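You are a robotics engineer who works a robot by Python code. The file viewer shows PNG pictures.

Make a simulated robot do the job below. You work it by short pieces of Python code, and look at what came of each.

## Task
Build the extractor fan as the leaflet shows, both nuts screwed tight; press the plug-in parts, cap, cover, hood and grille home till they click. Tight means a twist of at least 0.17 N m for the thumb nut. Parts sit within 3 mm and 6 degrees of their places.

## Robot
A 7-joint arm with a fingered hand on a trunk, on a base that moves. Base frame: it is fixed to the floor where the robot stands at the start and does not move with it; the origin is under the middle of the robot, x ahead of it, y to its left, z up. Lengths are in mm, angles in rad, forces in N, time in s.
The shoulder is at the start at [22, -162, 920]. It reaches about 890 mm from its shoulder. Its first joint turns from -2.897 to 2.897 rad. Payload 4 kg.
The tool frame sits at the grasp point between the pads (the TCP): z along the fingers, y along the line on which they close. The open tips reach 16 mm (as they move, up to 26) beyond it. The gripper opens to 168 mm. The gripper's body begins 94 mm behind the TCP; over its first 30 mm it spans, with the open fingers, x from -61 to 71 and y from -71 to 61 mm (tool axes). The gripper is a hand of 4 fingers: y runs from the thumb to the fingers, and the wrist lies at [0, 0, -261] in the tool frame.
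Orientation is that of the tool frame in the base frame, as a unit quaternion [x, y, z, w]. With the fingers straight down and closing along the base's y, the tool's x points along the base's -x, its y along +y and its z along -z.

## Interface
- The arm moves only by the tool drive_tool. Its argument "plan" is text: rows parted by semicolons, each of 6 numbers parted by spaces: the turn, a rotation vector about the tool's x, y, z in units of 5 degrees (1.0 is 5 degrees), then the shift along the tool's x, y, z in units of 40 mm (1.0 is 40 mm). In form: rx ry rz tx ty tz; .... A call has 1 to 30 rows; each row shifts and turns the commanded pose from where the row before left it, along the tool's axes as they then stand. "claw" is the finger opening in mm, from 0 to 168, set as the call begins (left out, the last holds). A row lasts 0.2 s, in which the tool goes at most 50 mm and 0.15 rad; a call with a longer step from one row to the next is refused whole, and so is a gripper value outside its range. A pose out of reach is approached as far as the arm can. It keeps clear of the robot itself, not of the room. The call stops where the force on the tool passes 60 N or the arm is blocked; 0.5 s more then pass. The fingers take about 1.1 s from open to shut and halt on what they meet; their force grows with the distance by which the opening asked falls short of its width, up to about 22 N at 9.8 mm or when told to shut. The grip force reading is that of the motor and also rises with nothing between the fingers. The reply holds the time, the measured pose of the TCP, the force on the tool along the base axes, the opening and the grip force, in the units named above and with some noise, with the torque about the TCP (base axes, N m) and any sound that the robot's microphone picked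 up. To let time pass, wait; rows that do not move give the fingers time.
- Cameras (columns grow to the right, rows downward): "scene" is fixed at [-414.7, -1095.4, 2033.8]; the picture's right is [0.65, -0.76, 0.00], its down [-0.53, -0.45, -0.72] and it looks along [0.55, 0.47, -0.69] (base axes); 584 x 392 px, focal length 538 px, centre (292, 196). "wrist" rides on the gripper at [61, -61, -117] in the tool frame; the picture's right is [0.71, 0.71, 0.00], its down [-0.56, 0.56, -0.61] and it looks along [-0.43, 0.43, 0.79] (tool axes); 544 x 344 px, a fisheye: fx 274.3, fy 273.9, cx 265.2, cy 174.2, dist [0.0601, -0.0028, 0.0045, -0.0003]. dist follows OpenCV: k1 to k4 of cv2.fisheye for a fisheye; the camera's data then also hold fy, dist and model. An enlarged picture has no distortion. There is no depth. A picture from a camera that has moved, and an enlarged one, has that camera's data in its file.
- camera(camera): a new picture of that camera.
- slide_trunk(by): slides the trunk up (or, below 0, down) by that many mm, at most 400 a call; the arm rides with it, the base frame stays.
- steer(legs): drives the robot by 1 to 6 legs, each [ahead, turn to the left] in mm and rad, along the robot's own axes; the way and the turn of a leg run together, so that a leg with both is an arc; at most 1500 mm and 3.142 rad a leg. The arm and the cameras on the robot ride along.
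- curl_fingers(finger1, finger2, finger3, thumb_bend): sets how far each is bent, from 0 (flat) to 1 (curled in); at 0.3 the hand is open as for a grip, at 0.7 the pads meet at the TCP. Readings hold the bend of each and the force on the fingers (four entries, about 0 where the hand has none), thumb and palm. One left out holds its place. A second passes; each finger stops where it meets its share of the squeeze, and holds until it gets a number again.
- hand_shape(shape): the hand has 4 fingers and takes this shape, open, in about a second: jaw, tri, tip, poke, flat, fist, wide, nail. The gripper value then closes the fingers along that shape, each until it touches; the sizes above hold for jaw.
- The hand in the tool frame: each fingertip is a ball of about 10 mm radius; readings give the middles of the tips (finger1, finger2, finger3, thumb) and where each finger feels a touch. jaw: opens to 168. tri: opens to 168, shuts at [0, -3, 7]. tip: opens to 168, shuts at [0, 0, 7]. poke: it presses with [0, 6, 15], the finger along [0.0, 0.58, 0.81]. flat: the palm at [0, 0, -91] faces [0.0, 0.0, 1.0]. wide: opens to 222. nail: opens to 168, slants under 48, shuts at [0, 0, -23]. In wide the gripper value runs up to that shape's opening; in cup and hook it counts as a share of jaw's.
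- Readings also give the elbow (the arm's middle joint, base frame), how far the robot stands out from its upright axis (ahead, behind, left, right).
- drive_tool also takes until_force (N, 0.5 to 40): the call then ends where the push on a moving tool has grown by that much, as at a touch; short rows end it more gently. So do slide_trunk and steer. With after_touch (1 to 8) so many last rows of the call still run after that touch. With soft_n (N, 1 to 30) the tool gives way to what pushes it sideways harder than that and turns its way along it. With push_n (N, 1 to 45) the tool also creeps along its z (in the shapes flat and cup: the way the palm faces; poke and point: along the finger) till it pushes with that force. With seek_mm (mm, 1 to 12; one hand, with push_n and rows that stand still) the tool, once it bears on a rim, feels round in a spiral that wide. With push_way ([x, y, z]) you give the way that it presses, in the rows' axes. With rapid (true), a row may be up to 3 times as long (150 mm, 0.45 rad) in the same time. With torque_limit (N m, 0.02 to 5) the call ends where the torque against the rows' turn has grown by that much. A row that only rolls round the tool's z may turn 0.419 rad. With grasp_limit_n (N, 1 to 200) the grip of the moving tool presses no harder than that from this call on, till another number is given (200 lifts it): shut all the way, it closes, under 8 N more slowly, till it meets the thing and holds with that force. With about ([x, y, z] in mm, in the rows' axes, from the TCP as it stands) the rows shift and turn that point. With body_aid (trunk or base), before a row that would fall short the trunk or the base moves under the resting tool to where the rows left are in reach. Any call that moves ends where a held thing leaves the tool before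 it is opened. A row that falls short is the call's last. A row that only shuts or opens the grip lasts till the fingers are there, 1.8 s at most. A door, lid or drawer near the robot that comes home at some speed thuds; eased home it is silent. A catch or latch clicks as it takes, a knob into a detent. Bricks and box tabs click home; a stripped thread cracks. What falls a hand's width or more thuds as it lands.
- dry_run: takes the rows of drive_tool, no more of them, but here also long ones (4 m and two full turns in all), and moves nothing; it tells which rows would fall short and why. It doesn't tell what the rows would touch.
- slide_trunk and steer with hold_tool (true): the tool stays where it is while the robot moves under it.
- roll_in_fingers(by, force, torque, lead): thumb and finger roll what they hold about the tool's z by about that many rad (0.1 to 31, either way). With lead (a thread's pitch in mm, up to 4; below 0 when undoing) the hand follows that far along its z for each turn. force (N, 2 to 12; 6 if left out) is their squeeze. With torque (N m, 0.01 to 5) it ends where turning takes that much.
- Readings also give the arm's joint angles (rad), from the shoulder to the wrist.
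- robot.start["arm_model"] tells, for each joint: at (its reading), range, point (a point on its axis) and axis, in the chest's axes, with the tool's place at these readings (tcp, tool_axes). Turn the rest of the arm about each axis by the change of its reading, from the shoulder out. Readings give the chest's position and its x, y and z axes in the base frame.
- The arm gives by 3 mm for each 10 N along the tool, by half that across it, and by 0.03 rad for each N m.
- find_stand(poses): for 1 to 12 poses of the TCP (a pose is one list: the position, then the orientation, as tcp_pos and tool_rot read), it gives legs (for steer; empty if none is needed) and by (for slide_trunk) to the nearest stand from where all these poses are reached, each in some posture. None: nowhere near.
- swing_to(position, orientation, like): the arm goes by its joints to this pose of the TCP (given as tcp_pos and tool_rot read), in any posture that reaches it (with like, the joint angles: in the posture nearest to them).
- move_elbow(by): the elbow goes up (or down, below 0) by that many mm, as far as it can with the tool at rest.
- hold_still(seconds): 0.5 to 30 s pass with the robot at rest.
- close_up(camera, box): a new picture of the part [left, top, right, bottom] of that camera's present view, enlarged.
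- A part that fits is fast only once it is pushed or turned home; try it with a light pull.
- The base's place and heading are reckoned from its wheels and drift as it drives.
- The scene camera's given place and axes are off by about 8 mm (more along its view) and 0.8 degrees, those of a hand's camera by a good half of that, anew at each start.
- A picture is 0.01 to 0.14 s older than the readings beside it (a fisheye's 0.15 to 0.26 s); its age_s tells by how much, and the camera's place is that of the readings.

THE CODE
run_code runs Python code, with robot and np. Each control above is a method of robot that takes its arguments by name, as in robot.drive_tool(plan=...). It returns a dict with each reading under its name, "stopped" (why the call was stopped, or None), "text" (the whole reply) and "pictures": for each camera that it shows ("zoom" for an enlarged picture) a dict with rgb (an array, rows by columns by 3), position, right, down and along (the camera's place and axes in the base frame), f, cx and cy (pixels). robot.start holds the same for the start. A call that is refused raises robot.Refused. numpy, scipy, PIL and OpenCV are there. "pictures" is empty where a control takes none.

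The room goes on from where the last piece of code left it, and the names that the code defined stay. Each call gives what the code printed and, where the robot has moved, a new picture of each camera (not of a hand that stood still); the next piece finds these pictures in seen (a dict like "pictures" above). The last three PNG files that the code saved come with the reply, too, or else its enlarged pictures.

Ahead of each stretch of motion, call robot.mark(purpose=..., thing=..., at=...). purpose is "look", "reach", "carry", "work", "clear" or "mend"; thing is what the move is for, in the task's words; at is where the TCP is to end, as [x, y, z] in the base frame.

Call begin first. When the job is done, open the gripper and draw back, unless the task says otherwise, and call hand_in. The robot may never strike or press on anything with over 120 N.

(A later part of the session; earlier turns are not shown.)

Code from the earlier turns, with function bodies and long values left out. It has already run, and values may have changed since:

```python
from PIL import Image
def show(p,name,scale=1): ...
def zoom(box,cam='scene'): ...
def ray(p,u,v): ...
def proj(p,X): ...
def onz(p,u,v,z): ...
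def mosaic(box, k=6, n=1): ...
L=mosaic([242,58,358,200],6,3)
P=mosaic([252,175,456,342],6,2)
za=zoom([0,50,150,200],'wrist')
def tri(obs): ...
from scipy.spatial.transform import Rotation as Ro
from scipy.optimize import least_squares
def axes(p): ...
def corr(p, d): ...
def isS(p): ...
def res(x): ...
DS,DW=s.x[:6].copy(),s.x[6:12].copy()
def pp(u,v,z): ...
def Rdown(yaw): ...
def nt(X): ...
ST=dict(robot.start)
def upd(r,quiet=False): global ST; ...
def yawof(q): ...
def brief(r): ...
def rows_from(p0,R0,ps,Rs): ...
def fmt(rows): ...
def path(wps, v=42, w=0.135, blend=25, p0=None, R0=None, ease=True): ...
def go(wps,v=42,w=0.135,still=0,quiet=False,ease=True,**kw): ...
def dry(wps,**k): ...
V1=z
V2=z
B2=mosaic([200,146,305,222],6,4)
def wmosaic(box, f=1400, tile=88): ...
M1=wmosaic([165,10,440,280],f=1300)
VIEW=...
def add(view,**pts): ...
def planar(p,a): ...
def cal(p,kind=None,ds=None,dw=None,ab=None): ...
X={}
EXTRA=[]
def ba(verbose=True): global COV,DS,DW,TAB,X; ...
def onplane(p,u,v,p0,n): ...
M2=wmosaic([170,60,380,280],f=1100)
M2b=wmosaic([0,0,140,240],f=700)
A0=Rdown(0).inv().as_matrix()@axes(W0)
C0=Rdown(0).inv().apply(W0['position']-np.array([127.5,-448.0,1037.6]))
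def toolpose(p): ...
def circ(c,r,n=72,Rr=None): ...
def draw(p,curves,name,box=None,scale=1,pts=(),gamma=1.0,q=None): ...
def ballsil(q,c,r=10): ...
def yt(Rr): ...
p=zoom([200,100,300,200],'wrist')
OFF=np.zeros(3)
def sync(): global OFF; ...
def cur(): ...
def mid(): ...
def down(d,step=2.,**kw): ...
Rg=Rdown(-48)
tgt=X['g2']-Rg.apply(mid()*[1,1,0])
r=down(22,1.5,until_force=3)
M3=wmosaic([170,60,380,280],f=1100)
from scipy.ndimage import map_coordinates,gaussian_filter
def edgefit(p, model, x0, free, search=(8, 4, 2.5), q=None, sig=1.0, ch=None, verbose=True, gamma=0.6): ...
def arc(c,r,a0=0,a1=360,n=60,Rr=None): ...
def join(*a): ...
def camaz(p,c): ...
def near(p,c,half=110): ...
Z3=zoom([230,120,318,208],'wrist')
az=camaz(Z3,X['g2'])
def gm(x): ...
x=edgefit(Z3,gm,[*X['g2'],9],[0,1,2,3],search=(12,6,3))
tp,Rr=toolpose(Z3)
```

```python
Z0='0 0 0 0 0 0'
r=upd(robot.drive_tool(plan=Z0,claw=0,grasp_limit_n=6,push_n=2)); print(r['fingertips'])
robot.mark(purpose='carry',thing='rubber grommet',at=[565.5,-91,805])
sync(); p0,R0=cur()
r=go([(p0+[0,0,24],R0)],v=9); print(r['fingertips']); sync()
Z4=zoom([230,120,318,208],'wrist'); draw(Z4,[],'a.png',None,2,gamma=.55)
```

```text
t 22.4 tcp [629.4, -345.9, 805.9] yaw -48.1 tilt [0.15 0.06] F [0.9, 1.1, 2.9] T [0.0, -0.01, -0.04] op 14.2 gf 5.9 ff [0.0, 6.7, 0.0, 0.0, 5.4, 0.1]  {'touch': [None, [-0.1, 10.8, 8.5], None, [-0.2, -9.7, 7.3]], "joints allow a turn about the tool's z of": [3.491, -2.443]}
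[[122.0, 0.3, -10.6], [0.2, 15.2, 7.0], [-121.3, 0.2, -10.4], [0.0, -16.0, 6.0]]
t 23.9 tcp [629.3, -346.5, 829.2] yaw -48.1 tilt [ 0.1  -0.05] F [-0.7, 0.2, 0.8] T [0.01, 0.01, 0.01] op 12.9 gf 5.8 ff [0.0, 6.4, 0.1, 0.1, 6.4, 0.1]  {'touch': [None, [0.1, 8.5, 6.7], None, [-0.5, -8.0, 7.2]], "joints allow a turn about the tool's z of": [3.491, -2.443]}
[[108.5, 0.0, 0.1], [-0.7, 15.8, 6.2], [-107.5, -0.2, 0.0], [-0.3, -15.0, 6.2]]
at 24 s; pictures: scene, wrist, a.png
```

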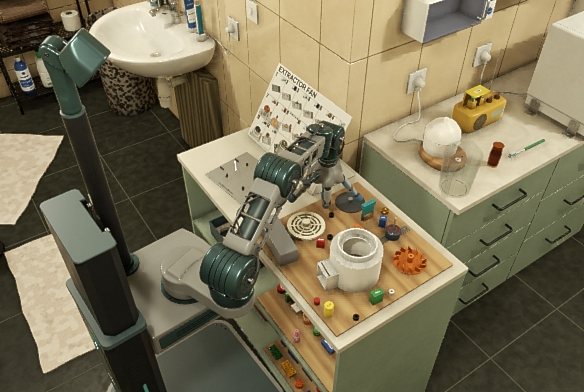

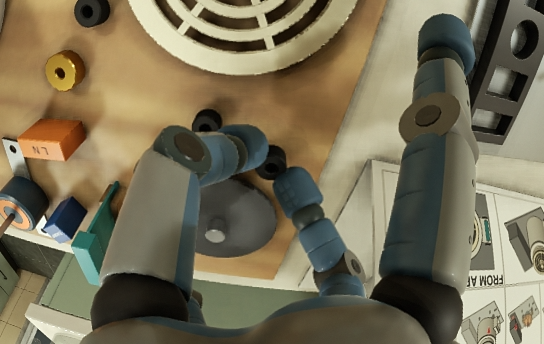

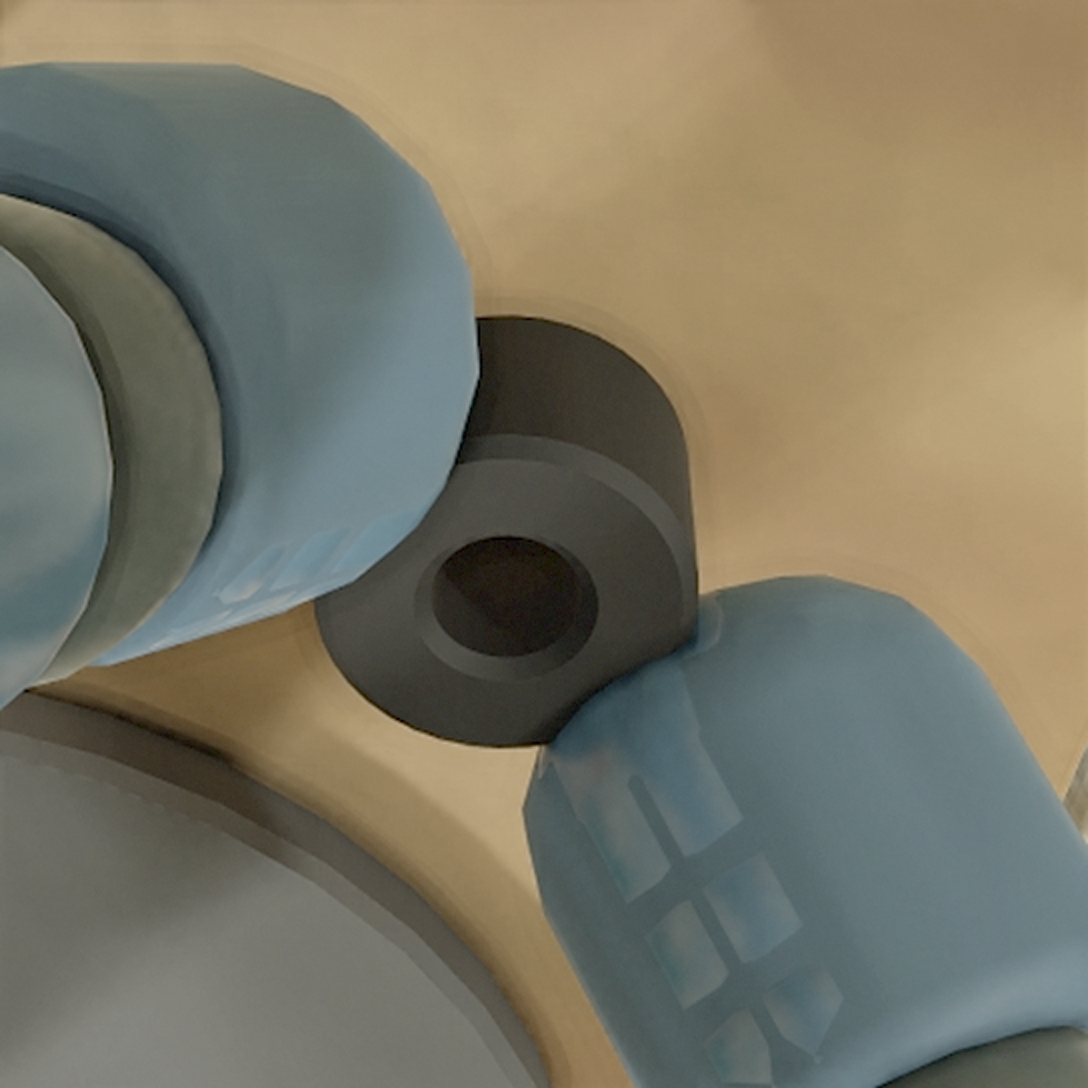

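```python
print(ST['bend'])
def toolcam(p):
    # the calibrated camera in the tool frame
    q=dict(p); q.update(position=C0.copy(),right=A0[:,0],down=A0[:,1],along=A0[:,2]); return corr(q,DW)
def Rtilt(a,b): return Ro.from_rotvec([np.radians(a),np.radians(b),0])
# tool frame: z points down, the camera lies at azimuth -45
def ringmodel(ro,h,rh,ch=.8,top=((-20,50),(120,215)),bot=(-70,10),hole=True):
    def m(x):
        Rr=Rtilt(x[3],x[4]); c=np.array(x[:3]); zz=Rr.apply([0,0,1.])
        a=[arc(c+zz*ch,ro,a0,a1,30,Rr) for a0,a1 in top]+[arc(c+zz*(h-ch),ro,*bot,30,Rr)]
        if hole: a+=[arc(c+zz*ch,rh,60,210,40,Rr)]
        return join(*a)
    return m
qt=toolcam(Z4)
gmod=ringmodel(9,12,3.5,top=((-50,50),(135,215)),bot=(-60,30))
c0=onplane(qt,506/2,607/2,np.array([0,0,6.5]),np.array([0,0,1.])); print(c0)
x=edgefit(Z4,gmod,[*c0,0,0],[0,1,2],search=(8,5,3),q=qt)
x2=edgefit(Z4,gmod,x,[0,1,2,3,4],search=(4,3),q=qt)
draw(Z4,[gmod(x2)[0],circ(x2[:3],4.3,Rr=Rtilt(*x2[3:]))],'a.png',(130,130,400,400),3,gamma=.5,q=qt)
```

```text
[0.18, 0.67, 0.18, 0.67]
[-0.01 -0.28  6.5 ]
edges 125 / 130 inl 120 med 0.21 [ 0.88 -1.15  4.77  0.    0.  ]
edges 125 / 130 inl 121 med 0.15 [ 0.85 -1.2   4.81 -1.25  0.13]
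at 24 s; pictures: a.png
```

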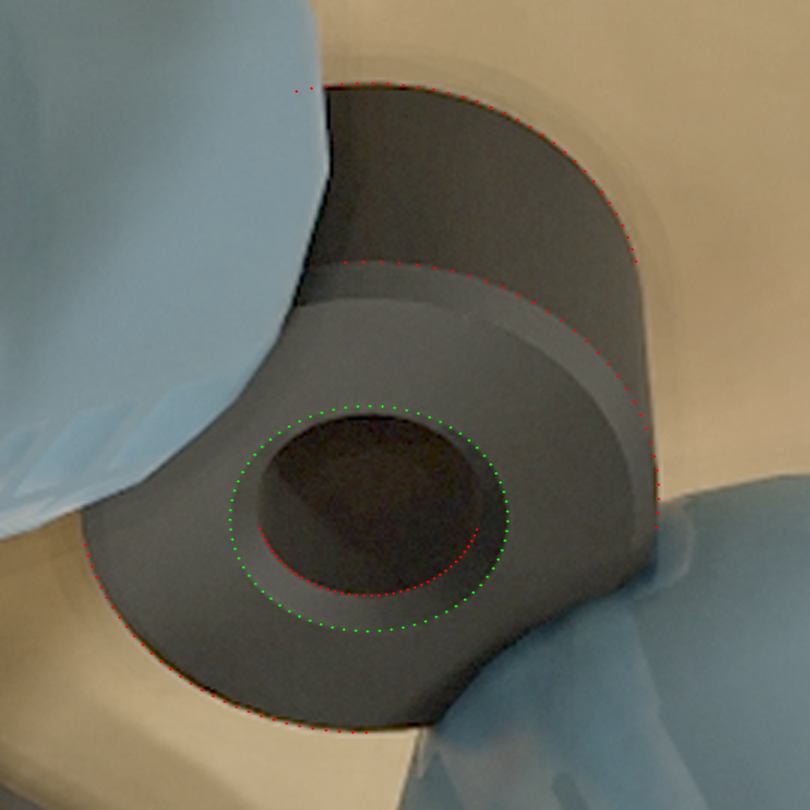

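```python
HELD=x2.copy()
ZB=788.3; ZT=782.5; ZP=785.8
Lc=cal(L); Pc=cal(P)
la,lb=onz(Lc,632/1.5,1238/1.5,ZT),onz(Lc,53/1.5,688/1.5,ZT); lt=(lb-la)/np.linalg.norm(lb-la); ln=np.array([lt[1],-lt[0],0])
lc=onplane(Lc,990/1.5,535/1.5,la,lt); print(la,lb,lc,(lc-la)@ln)
def pp(u,v,z): return onz(Pc,u/1.25,v/1.25,z)
OB={}
def cyl(name,c,r,z0,z1): OB[name]=('c',np.array(c[:2],float),r,z0,z1)
def box(name,c,az,hl,hw,z0,z1): OB[name]=('b',np.array(c[:2],float),az,hl,hw,z0,z1)
def azof(d): return np.degrees(np.arctan2(d[1],d[0]))
def boxfrom(name,pts,z0):
    pts=np.array(pts);c=pts.mean(0);a=(pts[1]-pts[0]+pts[2]-pts[3])/2;b=(pts[2]-pts[1]+pts[3]-pts[0])/2
    if np.linalg.norm(b)>np.linalg.norm(a): a,b=b,a
    box(name,c,azof(a),np.linalg.norm(a)/2,np.linalg.norm(b)/2,z0,c[2]); print(name,c,'az %.1f'%azof(a),np.linalg.norm(a).round(1),np.linalg.norm(b).round(1),'h',(c[2]-z0).round(1))
for k in ('g1','g3','g4'): cyl(k,X[k],9,ZB,X[k][2])
cyl('n2',X['n2'],12,ZB,ZB+12); n1=pp(998,261,ZB+12); cyl('n1',n1,12,ZB,ZB+12); sp=pp(1046,872,ZB+10); cyl('spacer',sp,8,ZB,ZB+12)
cyl('cap',X['cap'],9,ZB,X['cap'][2]); cyl('capac',X['capac'],13,ZB,X['capac'][2]); cyl('filter',X['fk'],50,ZB,ZB+4); cyl('fk',X['fk'],8,ZB,X['fk'][2])
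cyl('grille',X['gk'],60,ZB,ZB+16); cyl('gk',X['gk'],11,ZB,X['gk'][2]); cyl('imp',X['hub'],50,ZB,ZB+20); cyl('hub',X['hub'],9,ZB,X['hub'][2])
cyl('motor',X['shaft'],23,ZB,ZB+33); cyl('shaft',X['shaft'],3,ZB,X['shaft'][2])
boxfrom('cover',[X[k] for k in('cov','cov2','cov3','cov4')],ZB); boxfrom('shutter',[X[k] for k in('sh1','sh2','sh3','sh4')],ZB)
boxfrom('term',[X[k] for k in('te1','te2','te3','te4')],ZB); boxfrom('damp',[X[k] for k in('da1','da2','da3','da4')],ZB)
M1c=cal(M1)
fu=[tri([(Pc,a[0]/1.25,a[1]/1.25),(M1c,*b)])[0] for a,b in [((485,495),(399,767)),((548,500),(378,843)),((551,476),(422,853)),((488,470),(444,779))]]; print(np.array(fu)); boxfrom('fuse',fu,ZB)
ti=[tri([(Pc,a[0]/1.25,a[1]/1.25),(cal(za,'A'),b[0]/2,b[1]/2)])[0] for a,b in [((887,880),(443,572)),((917,916),(382,521)),((992,881),(316,561)),((963,846),(378,612))]]; print(np.array(ti)); boxfrom('timer',ti,ZB)
cyl('s1',X['s1'],3,ZP,X['s1'][2]); cyl('s2',X['s2'],3,ZP,X['s2'][2])
B2c=cal(B2); stNL=onz(B2c,583/2,674/2,X['stFL'][2]); boxfrom('strip',[X['stNR'],X['stFR'],X['stFL'],stNL],ZP)
for i,(u,v) in enumerate([(566,236),(764,383),(517,527),(321,370)]):
    c=onz(B2c,u/2,v/2,ZP); cyl('lug%d'%i,c,6,ZP,ZP+12); print('lug',c)
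# hood
def hm(x): return join(arc([x[0],x[1],x[2]],x[3],0,360,80))
hr=[tri([(Pc,a[0]/1.25,a[1]/1.25),(cal(V2,'A'),b[0]/2,b[1]/2)]) for a,b in [((493,657),(388,452)),((557,770),(284,459)),((486,755),(445,386)),((553,867),(368,386)),((651,740),(328,502))]]; print(hr)
```

```text
[ 655.97 -271.91  782.5 ] [764.63 134.74 782.5 ] [ 798.57 -310.02 1045.73] 147.60637262557978
cover [ 407.22 -336.52  840.24] az 65.2 163.7 56.5 h 51.9
shutter [ 681.3  -477.79  858.61] az 163.9 49.9 12.6 h 70.3
term [ 606.14 -500.69  818.87] az 79.1 38.8 14.8 h 30.6
damp [ 687.05 -534.16  823.47] az 19.7 20.6 20.6 h 35.2
[[ 475.16 -432.49  819.62]
 [ 487.86 -454.71  821.86]
 [ 499.24 -447.5   821.59]
 [ 486.4  -425.25  820.17]]
fuse [ 487.17 -439.99  820.81] az -60.1 25.7 13.4 h 32.5
[[ 414.92 -668.09  829.84]
 [ 408.74 -685.48  829.85]
 [ 439.89 -697.6   828.88]
 [ 447.2  -680.23  828.15]]
timer [ 427.69 -682.85  829.18] az -20.9 34.0 18.6 h 40.9
strip [ 554.7  -175.05  797.45] az -7.3 155.7 49.1 h 11.6
lug [623.7   3.5 785.8]
lug [612.91 -87.13 785.8 ]
lug [520.7  -75.69 785.8 ]
lug [532.46  15.7  785.8 ]
[(array([ 389.73, -501.98,  849.17]), [0.8, 0.8]), (array([ 363.52, -553.7 ,  849.68]), [0.2, 0.2]), (array([ 385.4 , -505.31,  798.01]), [0.2, 0.2]), (array([ 363.79, -554.95,  791.35]), [0.0, 0.0]), (array([ 395.97, -571.83,  849.68]), [1.0, 1.0])]
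at 24 s; pictures: none, as the robot has not moved
```

```python
hc=pp(790,510,ZB+130); print(hc)
cyl('hood',hc,76,ZB,ZB+115); cyl('hoodtop',hc,57,ZB,ZB+132); box('duct',[392,-535],-27,20,30,ZB,850)
LUP=(lc-la); LUP-=lt*(LUP@lt); LH=np.linalg.norm(LUP); LUP/=LH; LN=np.cross(lt,LUP); LW=np.linalg.norm(lb-la)
def dist(name,Pn):
    if name=='leaflet':
        d=Pn-la; a=d@lt; b=d@LUP; c=d@LN*np.sign(LN@ln)
        return np.sqrt(np.maximum(np.maximum(-a,a-LW),0)**2+np.maximum(np.maximum(-b,b-LH),0)**2+np.maximum(np.maximum(-c,c-8),0)**2)
    o=OB[name]
    if o[0]=='c': h=np.maximum(np.linalg.norm(Pn[:,:2]-o[1],axis=1)-o[2],0)
    else:
        a=np.radians(o[2]); d=Pn[:,:2]-o[1]; h=np.hypot(np.maximum(abs(d@[np.cos(a),np.sin(a)])-o[3],0),np.maximum(abs(d@[-np.sin(a),np.cos(a)])-o[4],0))
    return np.hypot(h,np.maximum(np.maximum(o[-2]-Pn[:,2],Pn[:,2]-o[-1]),0))
def chain(pts,rs,n=5):
    out=[]
    for a,b,ra,rb in zip(pts[:-1],pts[1:],rs[:-1],rs[1:]):
        for s in np.linspace(0,1,n): out.append(np.r_[np.array(a)*(1-s)+np.array(b)*s,ra*(1-s)+rb*s])
    return out
def handmodel(op,mode='tip',creep=True):
    S_=[]
    def grip(w): return [(49,-99),(min(58+w*.2,80),-44),(w/2+20,-9),(w/2+11,6)]
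    for sg in(1,-1):
        S_+=chain([(0,sg*a,b) for a,b in grip(op)],[15,15,12,12])
        if mode=='jaw': S_+=chain([(sg*a,0,b) for a,b in grip(op)],[15,15,12,12])
        else:
            S_+=chain([(sg*49,0,-99),(sg*86,0,-58),(sg*124,0,-13)],[15,15,14])
            if creep: S_+=chain([(sg*49,0,-99),(sg*80,0,-52),(sg*106,0,0)],[15,15,13])
    S_+=[(0,0,z,r) for z,r in((-150,58),(-200,50),(-260,65))]+[(61,-61,-120,22)]+[(a,b,-118,24) for a,b in((47,0),(-47,0),(0,47),(0,-47))]
    return np.array(S_,float)
def clear(p,Rr,op=28,mode='tip',skip=(),creep=True,n=3):
    Hm_=handmodel(op,mode,creep); Pn=np.asarray(p)+Rr.apply(Hm_[:,:3])
    d=sorted((round(float((dist(k,Pn)-Hm_[:,3]).min()),1),k) for k in list(OB)+['leaflet'] if k not in skip); return d[:n]
def clearpath(wps,op=28,mode='tip',skip=(),**k):
    p,Rr=cur(); best={}
    for row in path(wps,**k):
        for _ in range(2):
            p=p+Rr.apply(row[3:]*20); Rr=Rr*Ro.from_rotvec(row[:3]*np.radians(2.5))
            for d,nm in clear(p,Rr,op,mode,skip):
                if nm not in best or d<best[nm][0]: best[nm]=(d,p.round())
    print(sorted([(v[0],k,v[1]) for k,v in best.items()],key=lambda a:a[0])[:4])
def yawscan(p,op=28,mode='tip',skip=(),rng=range(-90,90,10),creep=True): print([(y,*clear(p,Rdown(y),op,mode,skip,creep,1)[0]) for y in rng])
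def over(target,held,Rr): return np.asarray(target)-Rr.apply(held)
Rg=Rdown(-48); hb=HELD[:3]+[0,0,12]
t1=over(X['s1']+[0,0,8],hb,Rg); print(t1)
wp=[([615,-330,885],Rg),([572,-170,885],Rg),(t1,Rg,22)]
clearpath(wp,14); yawscan([*X['s1'][:2],812],14,skip=('s1',)); dry(wp)
```

```text
[ 470.62 -575.8   918.3 ]
[567.02 -90.64 852.85]
[(11.3, 's1', array([567., -91., 853.])), (21.8, 'fk', array([ 629., -346.,  836.])), (21.8, 'leaflet', array([ 629., -346.,  836.])), (23.0, 'g3', array([ 629., -346.,  836.]))]
[(-90, -1.3, 's2'), (-80, 1.6, 'strip'), (-70, 1.3, 'lug3'), (-60, 1.6, 'strip'), (-50, 1.6, 'strip'), (-40, 5.8, 'strip'), (-30, 18.5, 'strip'), (-20, 16.0, 'leaflet'), (-10, 16.0, 'leaflet'), (0, 19.3, 'leaflet'), (10, 24.7, 'lug2'), (20, 11.8, 'strip'), (30, 2.9, 'strip'), (40, 1.6, 'strip'), (50, 1.6, 'strip'), (60, 1.2, 'lug0'), (70, 1.6, 'strip'), (80, -9.8, 's2')]
11 every row is in reach
fingertips at the last pose, as now bent (base frame): [[493.0, -10.0, 853.0], [577.0, -79.0, 847.0], [638.0, -170.0, 852.0], [554.0, -100.0, 846.0]]
at 24 s; pictures: scene, wrist
```

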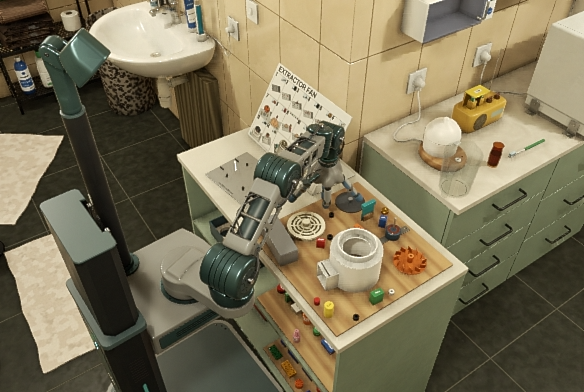

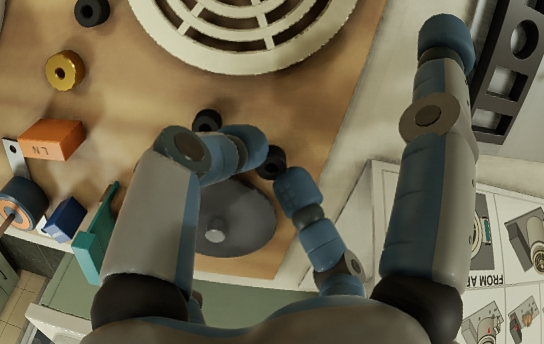

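```python
Rg=Rdown(-25); t1=over(X['s1']+[0,0,20],hb,Rg)
wp=[([615,-330,885],Rdown(-45)),([570,-160,885],Rg),(t1,Rg,25)]
clearpath(wp,14)
r=go(wp,still=2); print(r['fingertips'],r['bend']); print(sync()[0],OFF)
M4=wmosaic([150,20,400,270],f=1100); show(M4,'a.png')
Z5=zoom([225,100,320,195],'wrist'); draw(Z5,[circ(X['s1'],3)],'b.png',None,2,gamma=.6)
```

```text
[(13.6, 'leaflet', array([ 582., -216.,  885.])), (21.6, 's1', array([564., -95., 866.])), (21.7, 'fk', array([ 629., -345.,  836.])), (23.4, 'g3', array([ 629., -345.,  836.]))]
t 26.5 tcp [563.2, -88.3, 865.7] yaw -24.8 tilt [-0.14 -0.09] F [0.2, 0.5, -0.2] T [-0.01, -0.01, 0.01] op 12.8 gf 6.4 ff [0.0, 6.3, 0.1, 0.0, 6.3, 0.0]  {'mean force': [-0.15, -0.03, 0.08], 'touch': [None, [0.5, 9.4, 6.9], None, [0.1, -7.9, 7.5]], "joints allow a turn about the tool's z of": [3.316, -2.618]}
[[108.5, 0.0, 0.1], [-0.7, 15.8, 6.2], [-107.5, -0.2, 0.0], [-0.3, -15.0, 6.2]] [0.18, 0.67, 0.18, 0.67]
[563.05 -89.06 865.78] [-0.15 -0.76  0.08]
at 26 s; pictures: scene, wrist, a.png, b.png
```

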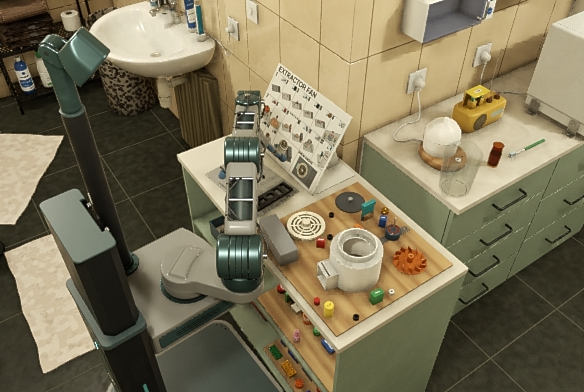

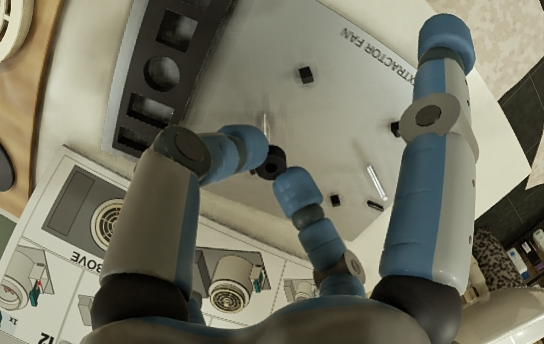

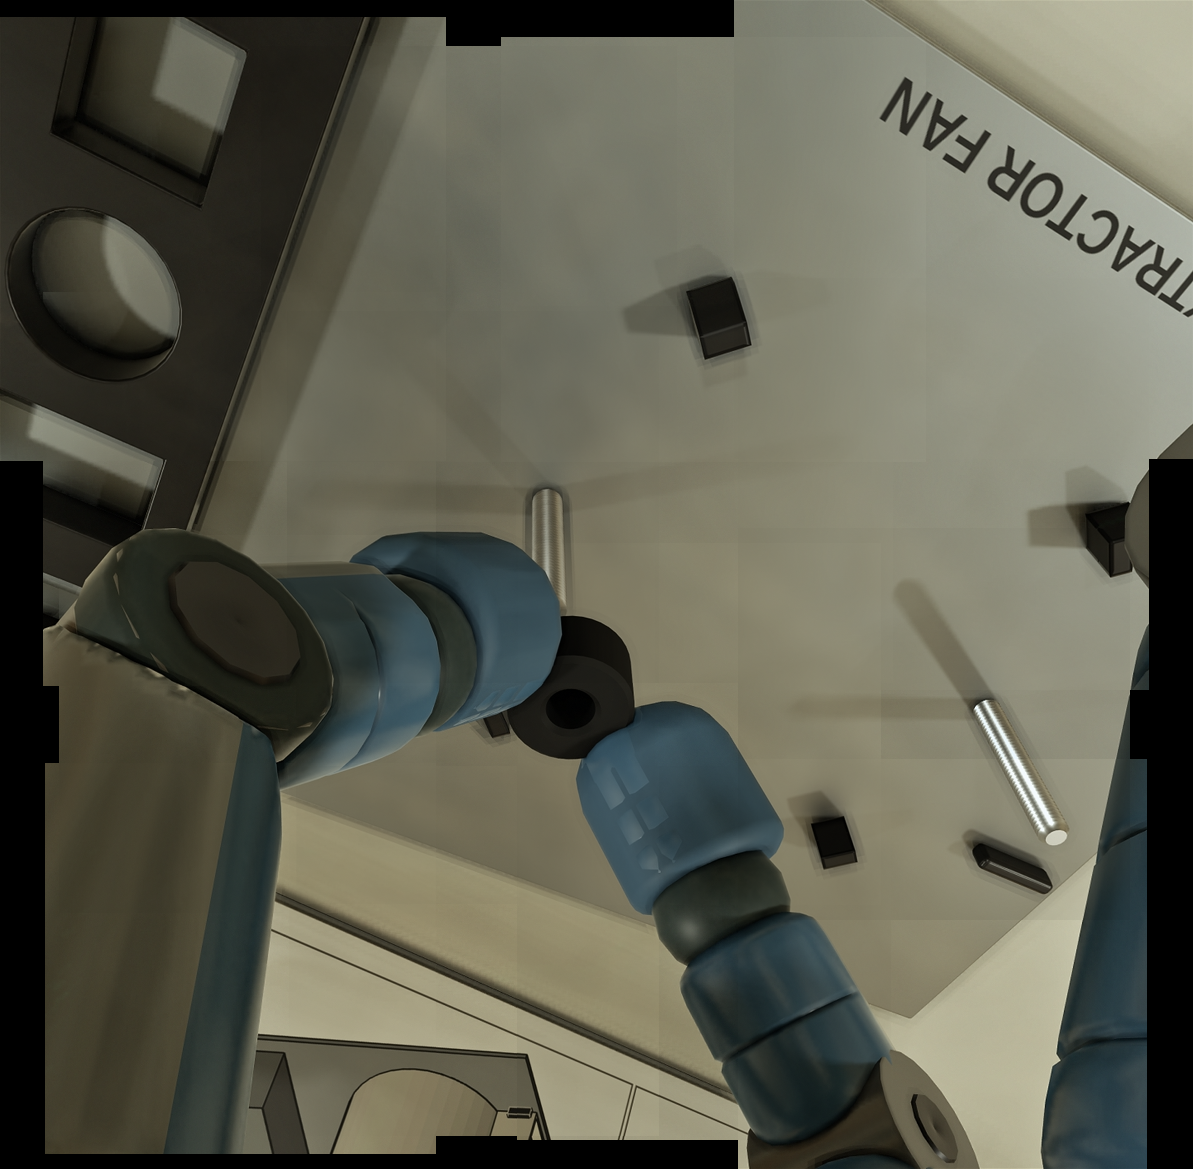

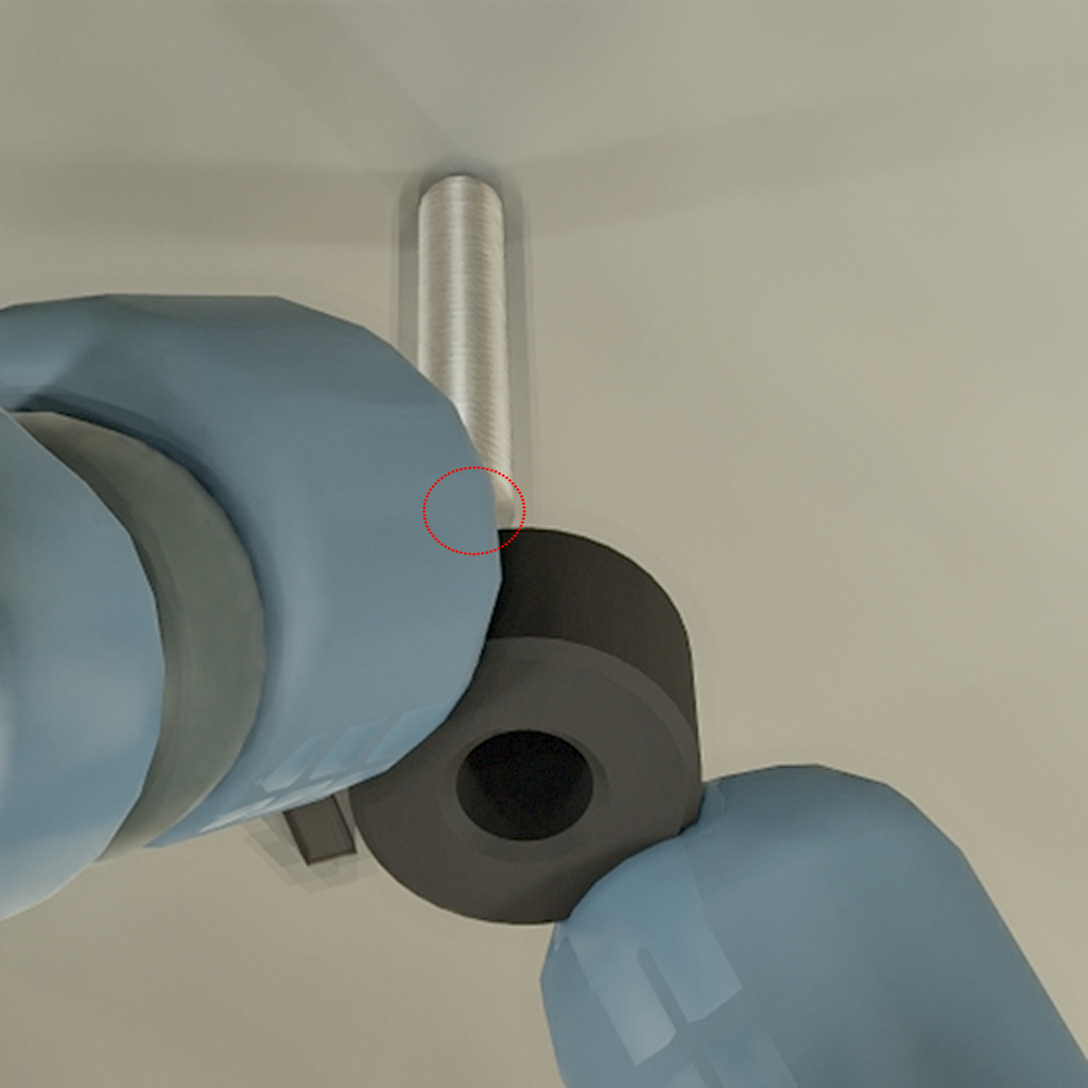

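```python
VIEW.update(M4=(M4,'W',1)); add('M4',s2=(1055,837),pc3=(911,1018))
ba(False)
for k in ('s1','s2','pc3'): print(k,X[k])
def sides(q,c,r,z0,z1,n=30,which=(1,-1)):
    d=q['position'][:2]-c[:2]; D=np.linalg.norm(d); a=np.arctan2(d[1],d[0]); out=[]
    for sg in which:
        b=a+sg*np.arccos(r/D); P_=np.stack([np.full(n,c[0]+r*np.cos(b)),np.full(n,c[1]+r*np.sin(b)),np.linspace(z0,z1,n)],1); out.append((P_,P_+[0,0,.1]))
    return join(*out)
q=cal(Z5); az=camaz(Z5,X['s1']); ZP=X['pc1'][2]
def sm(x): return join(sides(q,x[:2],x[2],ZP+1,ZP+22),arc([x[0],x[1],ZP],x[2],az-70,az+70,30))
xs=edgefit(Z5,sm,[X['s1'][0]-.2,X['s1'][1]-.4,2.9],[0,1,2],search=(5,3,2))
Z6=zoom([340,140,410,215],'wrist'); q2=cal(Z6); az2=camaz(Z6,X['s2'])
def sm2(x): return join(sides(q2,x[:2],x[2],ZP+1,ZP+39),arc([x[0],x[1],ZP],x[2],az2-70,az2+70,30),arc([x[0],x[1],x[3]],x[4],0,360,40))
xs2=edgefit(Z6,sm2,[*X['s2'][:2],3,X['s2'][2],2.2],[0,1,2,3,4],search=(5,3,2))
a=draw(Z5,[sm(xs)[0]],None,(150,50,350,300),3); b=draw(Z6,[sm2(xs2)[0]],None,None,750/544); Image.fromarray(np.hstack([a,b])).save('a.png')
qt=toolcam(Z5); x=edgefit(Z5,gmod,HELD,[0,1,2,3,4],search=(5,3),q=qt)
```

```text
cost 49.5420870490438 DS [-9.77 -7.76  3.9 ] [ 0.82  0.13 -0.26] DW [-3.31 -4.1  -6.07] [ 0.24 -0.01  0.32] +- [0.54 0.69 0.68] [0.04 0.05 0.06] TAB [ 0.16 -2.  ] -0.16234062920043882
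bad [('P', 'cov2', array([ 1.5 , -3.57])), ('P', 'cov4', array([0.33, 3.13])), ('P', 'da4', array([-0.05,  3.81])), ('P', 'da1', array([-3.14,  3.22])), ('V1', 'g2', array([-4.08, -0.54])), ('M1', 'cov2', array([ 0.43, -3.66])), ('M1', 'da1', array([1.  , 4.81])), ('M1', 'da3', array([-0.22, -3.19])), ('M2', 'g2', array([ 3.08, -0.73]))]
s1 [565.49 -90.55 828.09]
s2 [580.04  18.67 828.1 ]
pc3 [681.07  60.84 785.81]
edges 89 / 90 inl 89 med 0.2 [566.48 -91.06   2.94]
edges 117 / 130 inl 116 med 0.13 [580.44  19.42   3.02 827.81   2.  ]
edges 127 / 130 inl 123 med 0.12 [ 0.92 -1.19  4.89 -1.05  0.12]
at 26 s; pictures: a.png
```

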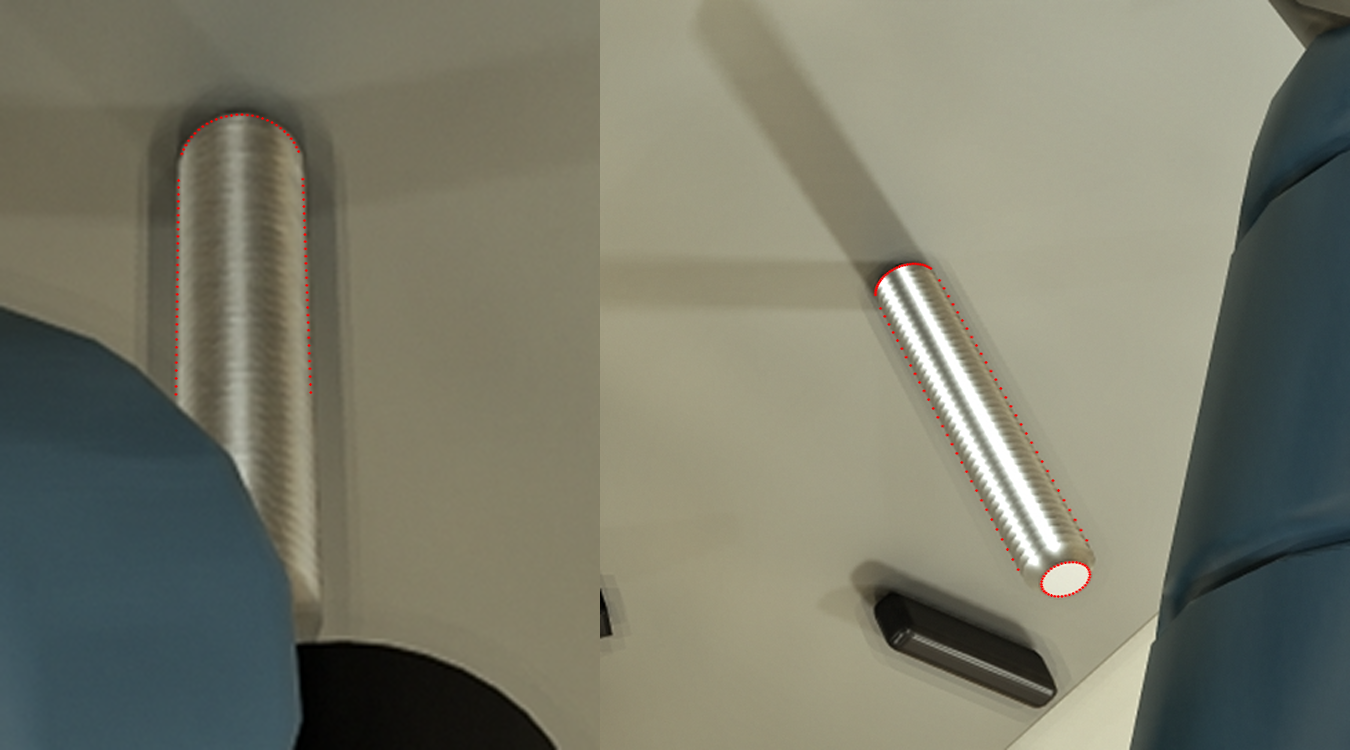

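```python
def shift(d,v=10,still=2,**kw):
    p0,R0=cur(); return go([(p0+np.array(d,float),R0)],v=v,still=still,**kw)
def shifts(ds,v=10,still=2,**kw):
    p0,R0=cur(); return go([(p0+np.array(d[:3],float),R0,*d[3:]) for d in ds],v=v,still=still,**kw)
def studfit(s,zmax=18,which=(1,-1),half=30,showit=None):
    p=robot.camera(camera='wrist')['pictures']['wrist']; u=fishproj(cal(p),np.r_[s[:2],ZP+12])
    Z=zoom([u[0]-44,u[1]-34,u[0]+44,u[1]+54],'wrist'); q=cal(Z); az=camaz(Z,np.r_[s[:2],0])
    def sm(x): return join(sides(q,x[:2],3,ZP+2,ZP+zmax,which=which),arc([x[0],x[1],ZP+1],3,az-70,az+70,30))
    x=edgefit(Z,sm,s[:2],[0,1],search=(9,4,2))
    if showit: draw(Z,[sm(x)[0]],showit,None,1.5,gamma=.6)
    return x,Z
def fishproj(q,Xw):
    c=axes(q).T@(np.asarray(Xw)-q['position']); th=np.arctan2(np.hypot(c[0],c[1]),c[2]); k=q['dist']; td=th*(1+k[0]*th**2+k[1]*th**4+k[2]*th**6+k[3]*th**8)
    return np.array([q['cx'],q['cy']])+td*c[:2]/np.hypot(c[0],c[1])*[q['f'],q['fy']]
hb=np.array([.7,-.75,17.3]); tp,Rr=sync()
d=np.array([566.0,-91.2,831])-(tp+Rr.apply(hb)); print(d)
r=shifts([[d[0],d[1],-6],d],v=7)
tp,Rr=sync(); print(tp,OFF,'hole at',tp+Rr.apply(hb))
xs,Z=studfit([566,-91.2],14,showit='a.png')
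```

```text
[  4.01  -1.74 -17.49]
t 27.9 tcp [569.5, -90.5, 845.8] yaw -24.8 tilt [-0.11  0.02] F [-0.8, 0.3, -0.6] T [0.04, -0.04, 0.01] op 13.5 gf 5.5 ff [0.0, 6.6, 0.0, 0.0, 6.5, 0.1]  {'mean force': [0.3, -0.07, -0.21], 'touch': [None, [-0.5, 10.2, 7.1], None, [0.1, -7.0, 6.0]], "joints allow a turn about the tool's z of": [3.316, -2.443]}
[567.69 -90.74 845.2 ] [-1.81 -0.24 -0.6 ] hole at [566.61 -91.07 827.9 ]
edges 78 / 90 inl 74 med 0.39 [566.06 -90.6 ]
at 28 s; pictures: scene, wrist, a.png
```

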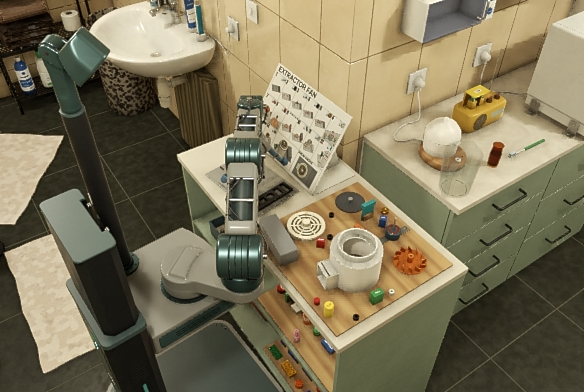

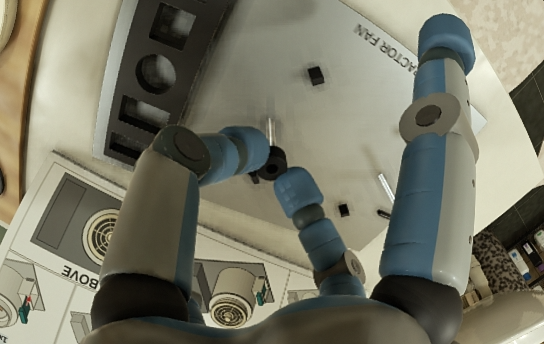

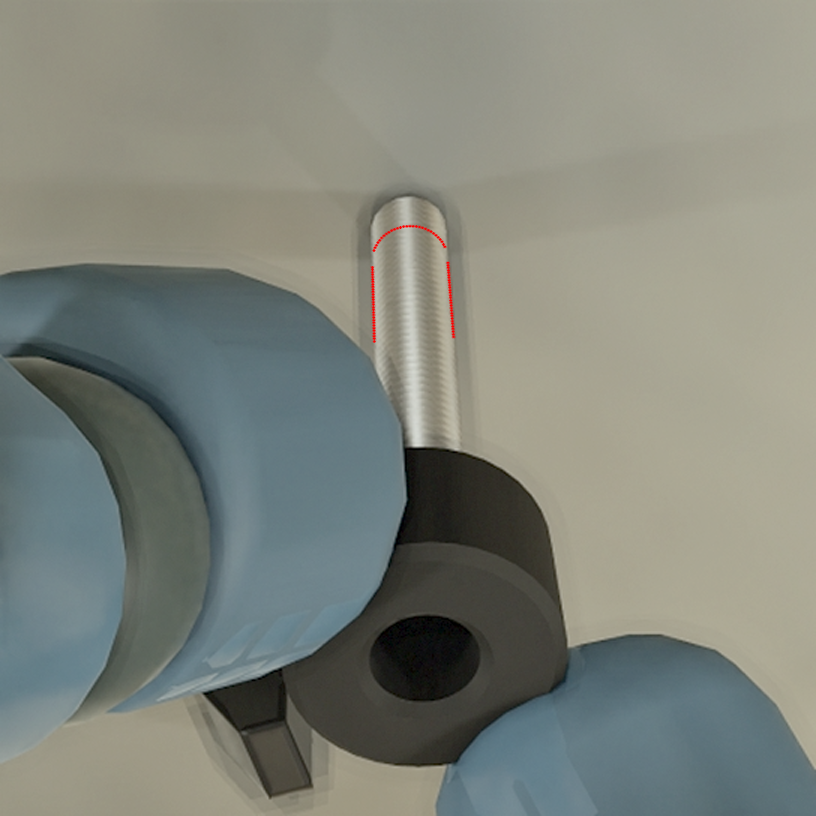

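```python
for i in range(3):
    r=upd(robot.hold_still(seconds=0.5),True); tp,Rr=sync()
    q=cal(robot.camera(camera='wrist')['pictures']['wrist'])
    xs,Z=studfit([564.5,-91.2] if i==0 else xs,14,showit='a.png')
    print(r['tcp_pos'],r['joint angles'],r['chest position'],r['robot x, y, heading'],tp,yt(Rr),xs)
```

```text
edges 90 / 90 inl 69 med 0.61 [563.79 -91.54]
[569.5, -90.5, 845.9] [0.981, -1.883, 0.878, 0.948, -0.014, 1.318, -0.429] [57.8, -252.1, 1004.0] [57.0, -249.5, -0.205] [567.59 -90.84 845.3 ] (np.float64(-24.88), array([-0.41,  0.16])) [563.79 -91.54]
edges 90 / 90 inl 68 med 0.69 [563.78 -91.49]
[569.5, -90.4, 845.9] [0.981, -1.883, 0.878, 0.948, -0.014, 1.318, -0.429] [57.8, -252.1, 1004.0] [57.0, -249.5, -0.205] [567.58 -90.73 845.3 ] (np.float64(-24.88), array([-0.42,  0.16])) [563.78 -91.49]
edges 90 / 90 inl 71 med 0.73 [563.79 -91.53]
[569.5, -90.4, 845.9] [0.981, -1.883, 0.878, 0.948, -0.014, 1.318, -0.429] [57.8, -252.1, 1004.0] [57.0, -249.5, -0.205] [567.58 -90.73 845.3 ] (np.float64(-24.88), array([-0.42,  0.16])) [563.79 -91.53]
at 29 s; pictures: scene, wrist, a.png
```

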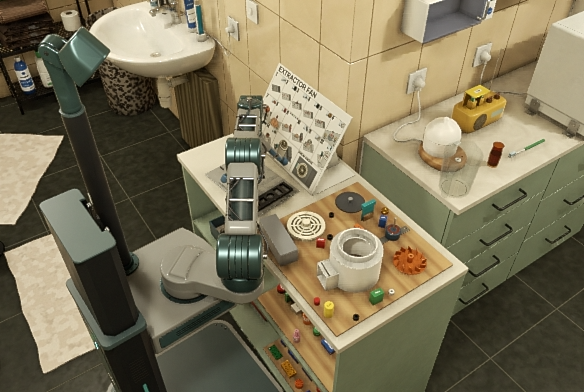

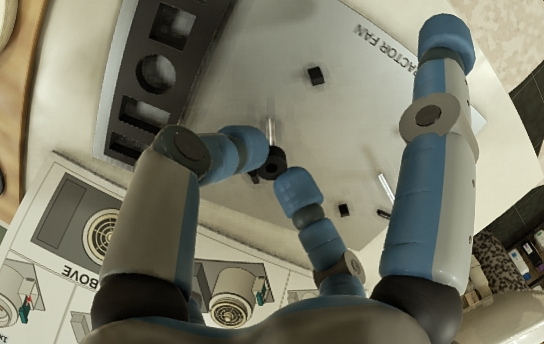

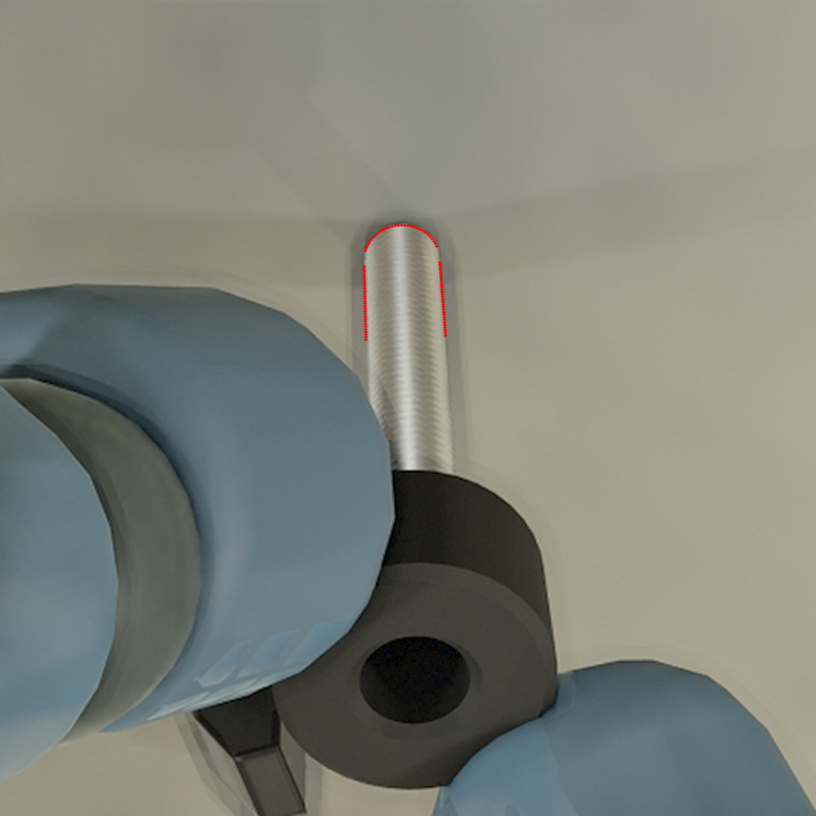

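```python
M5=wmosaic([90,0,420,270],f=900); print(M5['rgb'].shape)
PO=(X['s1']+X['s2'])/2; PO[2]=ZP; PAZ=azof(X['s2']-X['s1']); print(PO,PAZ)
Rp=Ro.from_euler('z',PAZ,degrees=True)
def topl(Xw): return Rp.inv().apply(np.asarray(Xw)-PO)
for k in ('pc1','pc2','pc3','pc4','stNR','stFR','stFL','s1','s2'): print(k,topl(X[k]))
zs=X['stFL'][2]; B2c=cal(B2)
for nm,pts in dict(fuse=[(626,683),(667,659),(728,707),(688,735)],damp=[(699,648),(764,608),(813,650),(749,689)],timer=[(867,529),(925,493),(1004,553),(947,590)],term=[(947,471),(995,442),(1088,514),(1039,544)],cap=[(798,598),(895,592),(846,561),(846,629)],strip=[(583,674)]).items():
    print(nm,np.array([topl(onz(B2c,u/2,v/2,zs)) for u,v in pts])[:,:2].ravel())
draw(M5,[np.array([X[k] for k in('pc1','pc2','pc3','pc4')]),np.array([X['stNR'],X['stFR'],X['stFL'],stNL]),circ(X['s2'],3)],'a.png',gamma=.7)
```

```text
(1129, 1388, 3)
[572.77 -35.94 785.77] 82.40981514821499
pc1 [-179.56   94.05    0.  ]
pc2 [-179.21  -95.57    0.04]
pc3 [110.24 -94.57   0.04]
pc4 [108.81  95.22  -0.05]
stNR [-164.95   77.29   11.65]
stFR [-164.38  -78.37   11.69]
stFL [-115.06  -78.04   11.71]
s1 [-55.09  -0.    42.32]
s2 [55.09  0.   42.33]
fuse [-126.79   71.17 -126.91   56.62 -152.97   56.27 -154.15   71.5 ]
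damp [-129.41   47.18 -129.     23.26 -151.19   24.08 -151.34   47.37]
timer [-123.37  -19.56 -122.86  -41.8  -156.84  -41.86 -157.64  -19.77]
term [-119.97  -52.66 -119.79  -71.18 -160.53  -70.52 -160.64  -51.74]
cap [-132.22   13.53 -148.51   -8.35 -129.57   -6.43 -150.85   11.72]
strip [-116.05   77.77]
at 29 s; pictures: a.png
```

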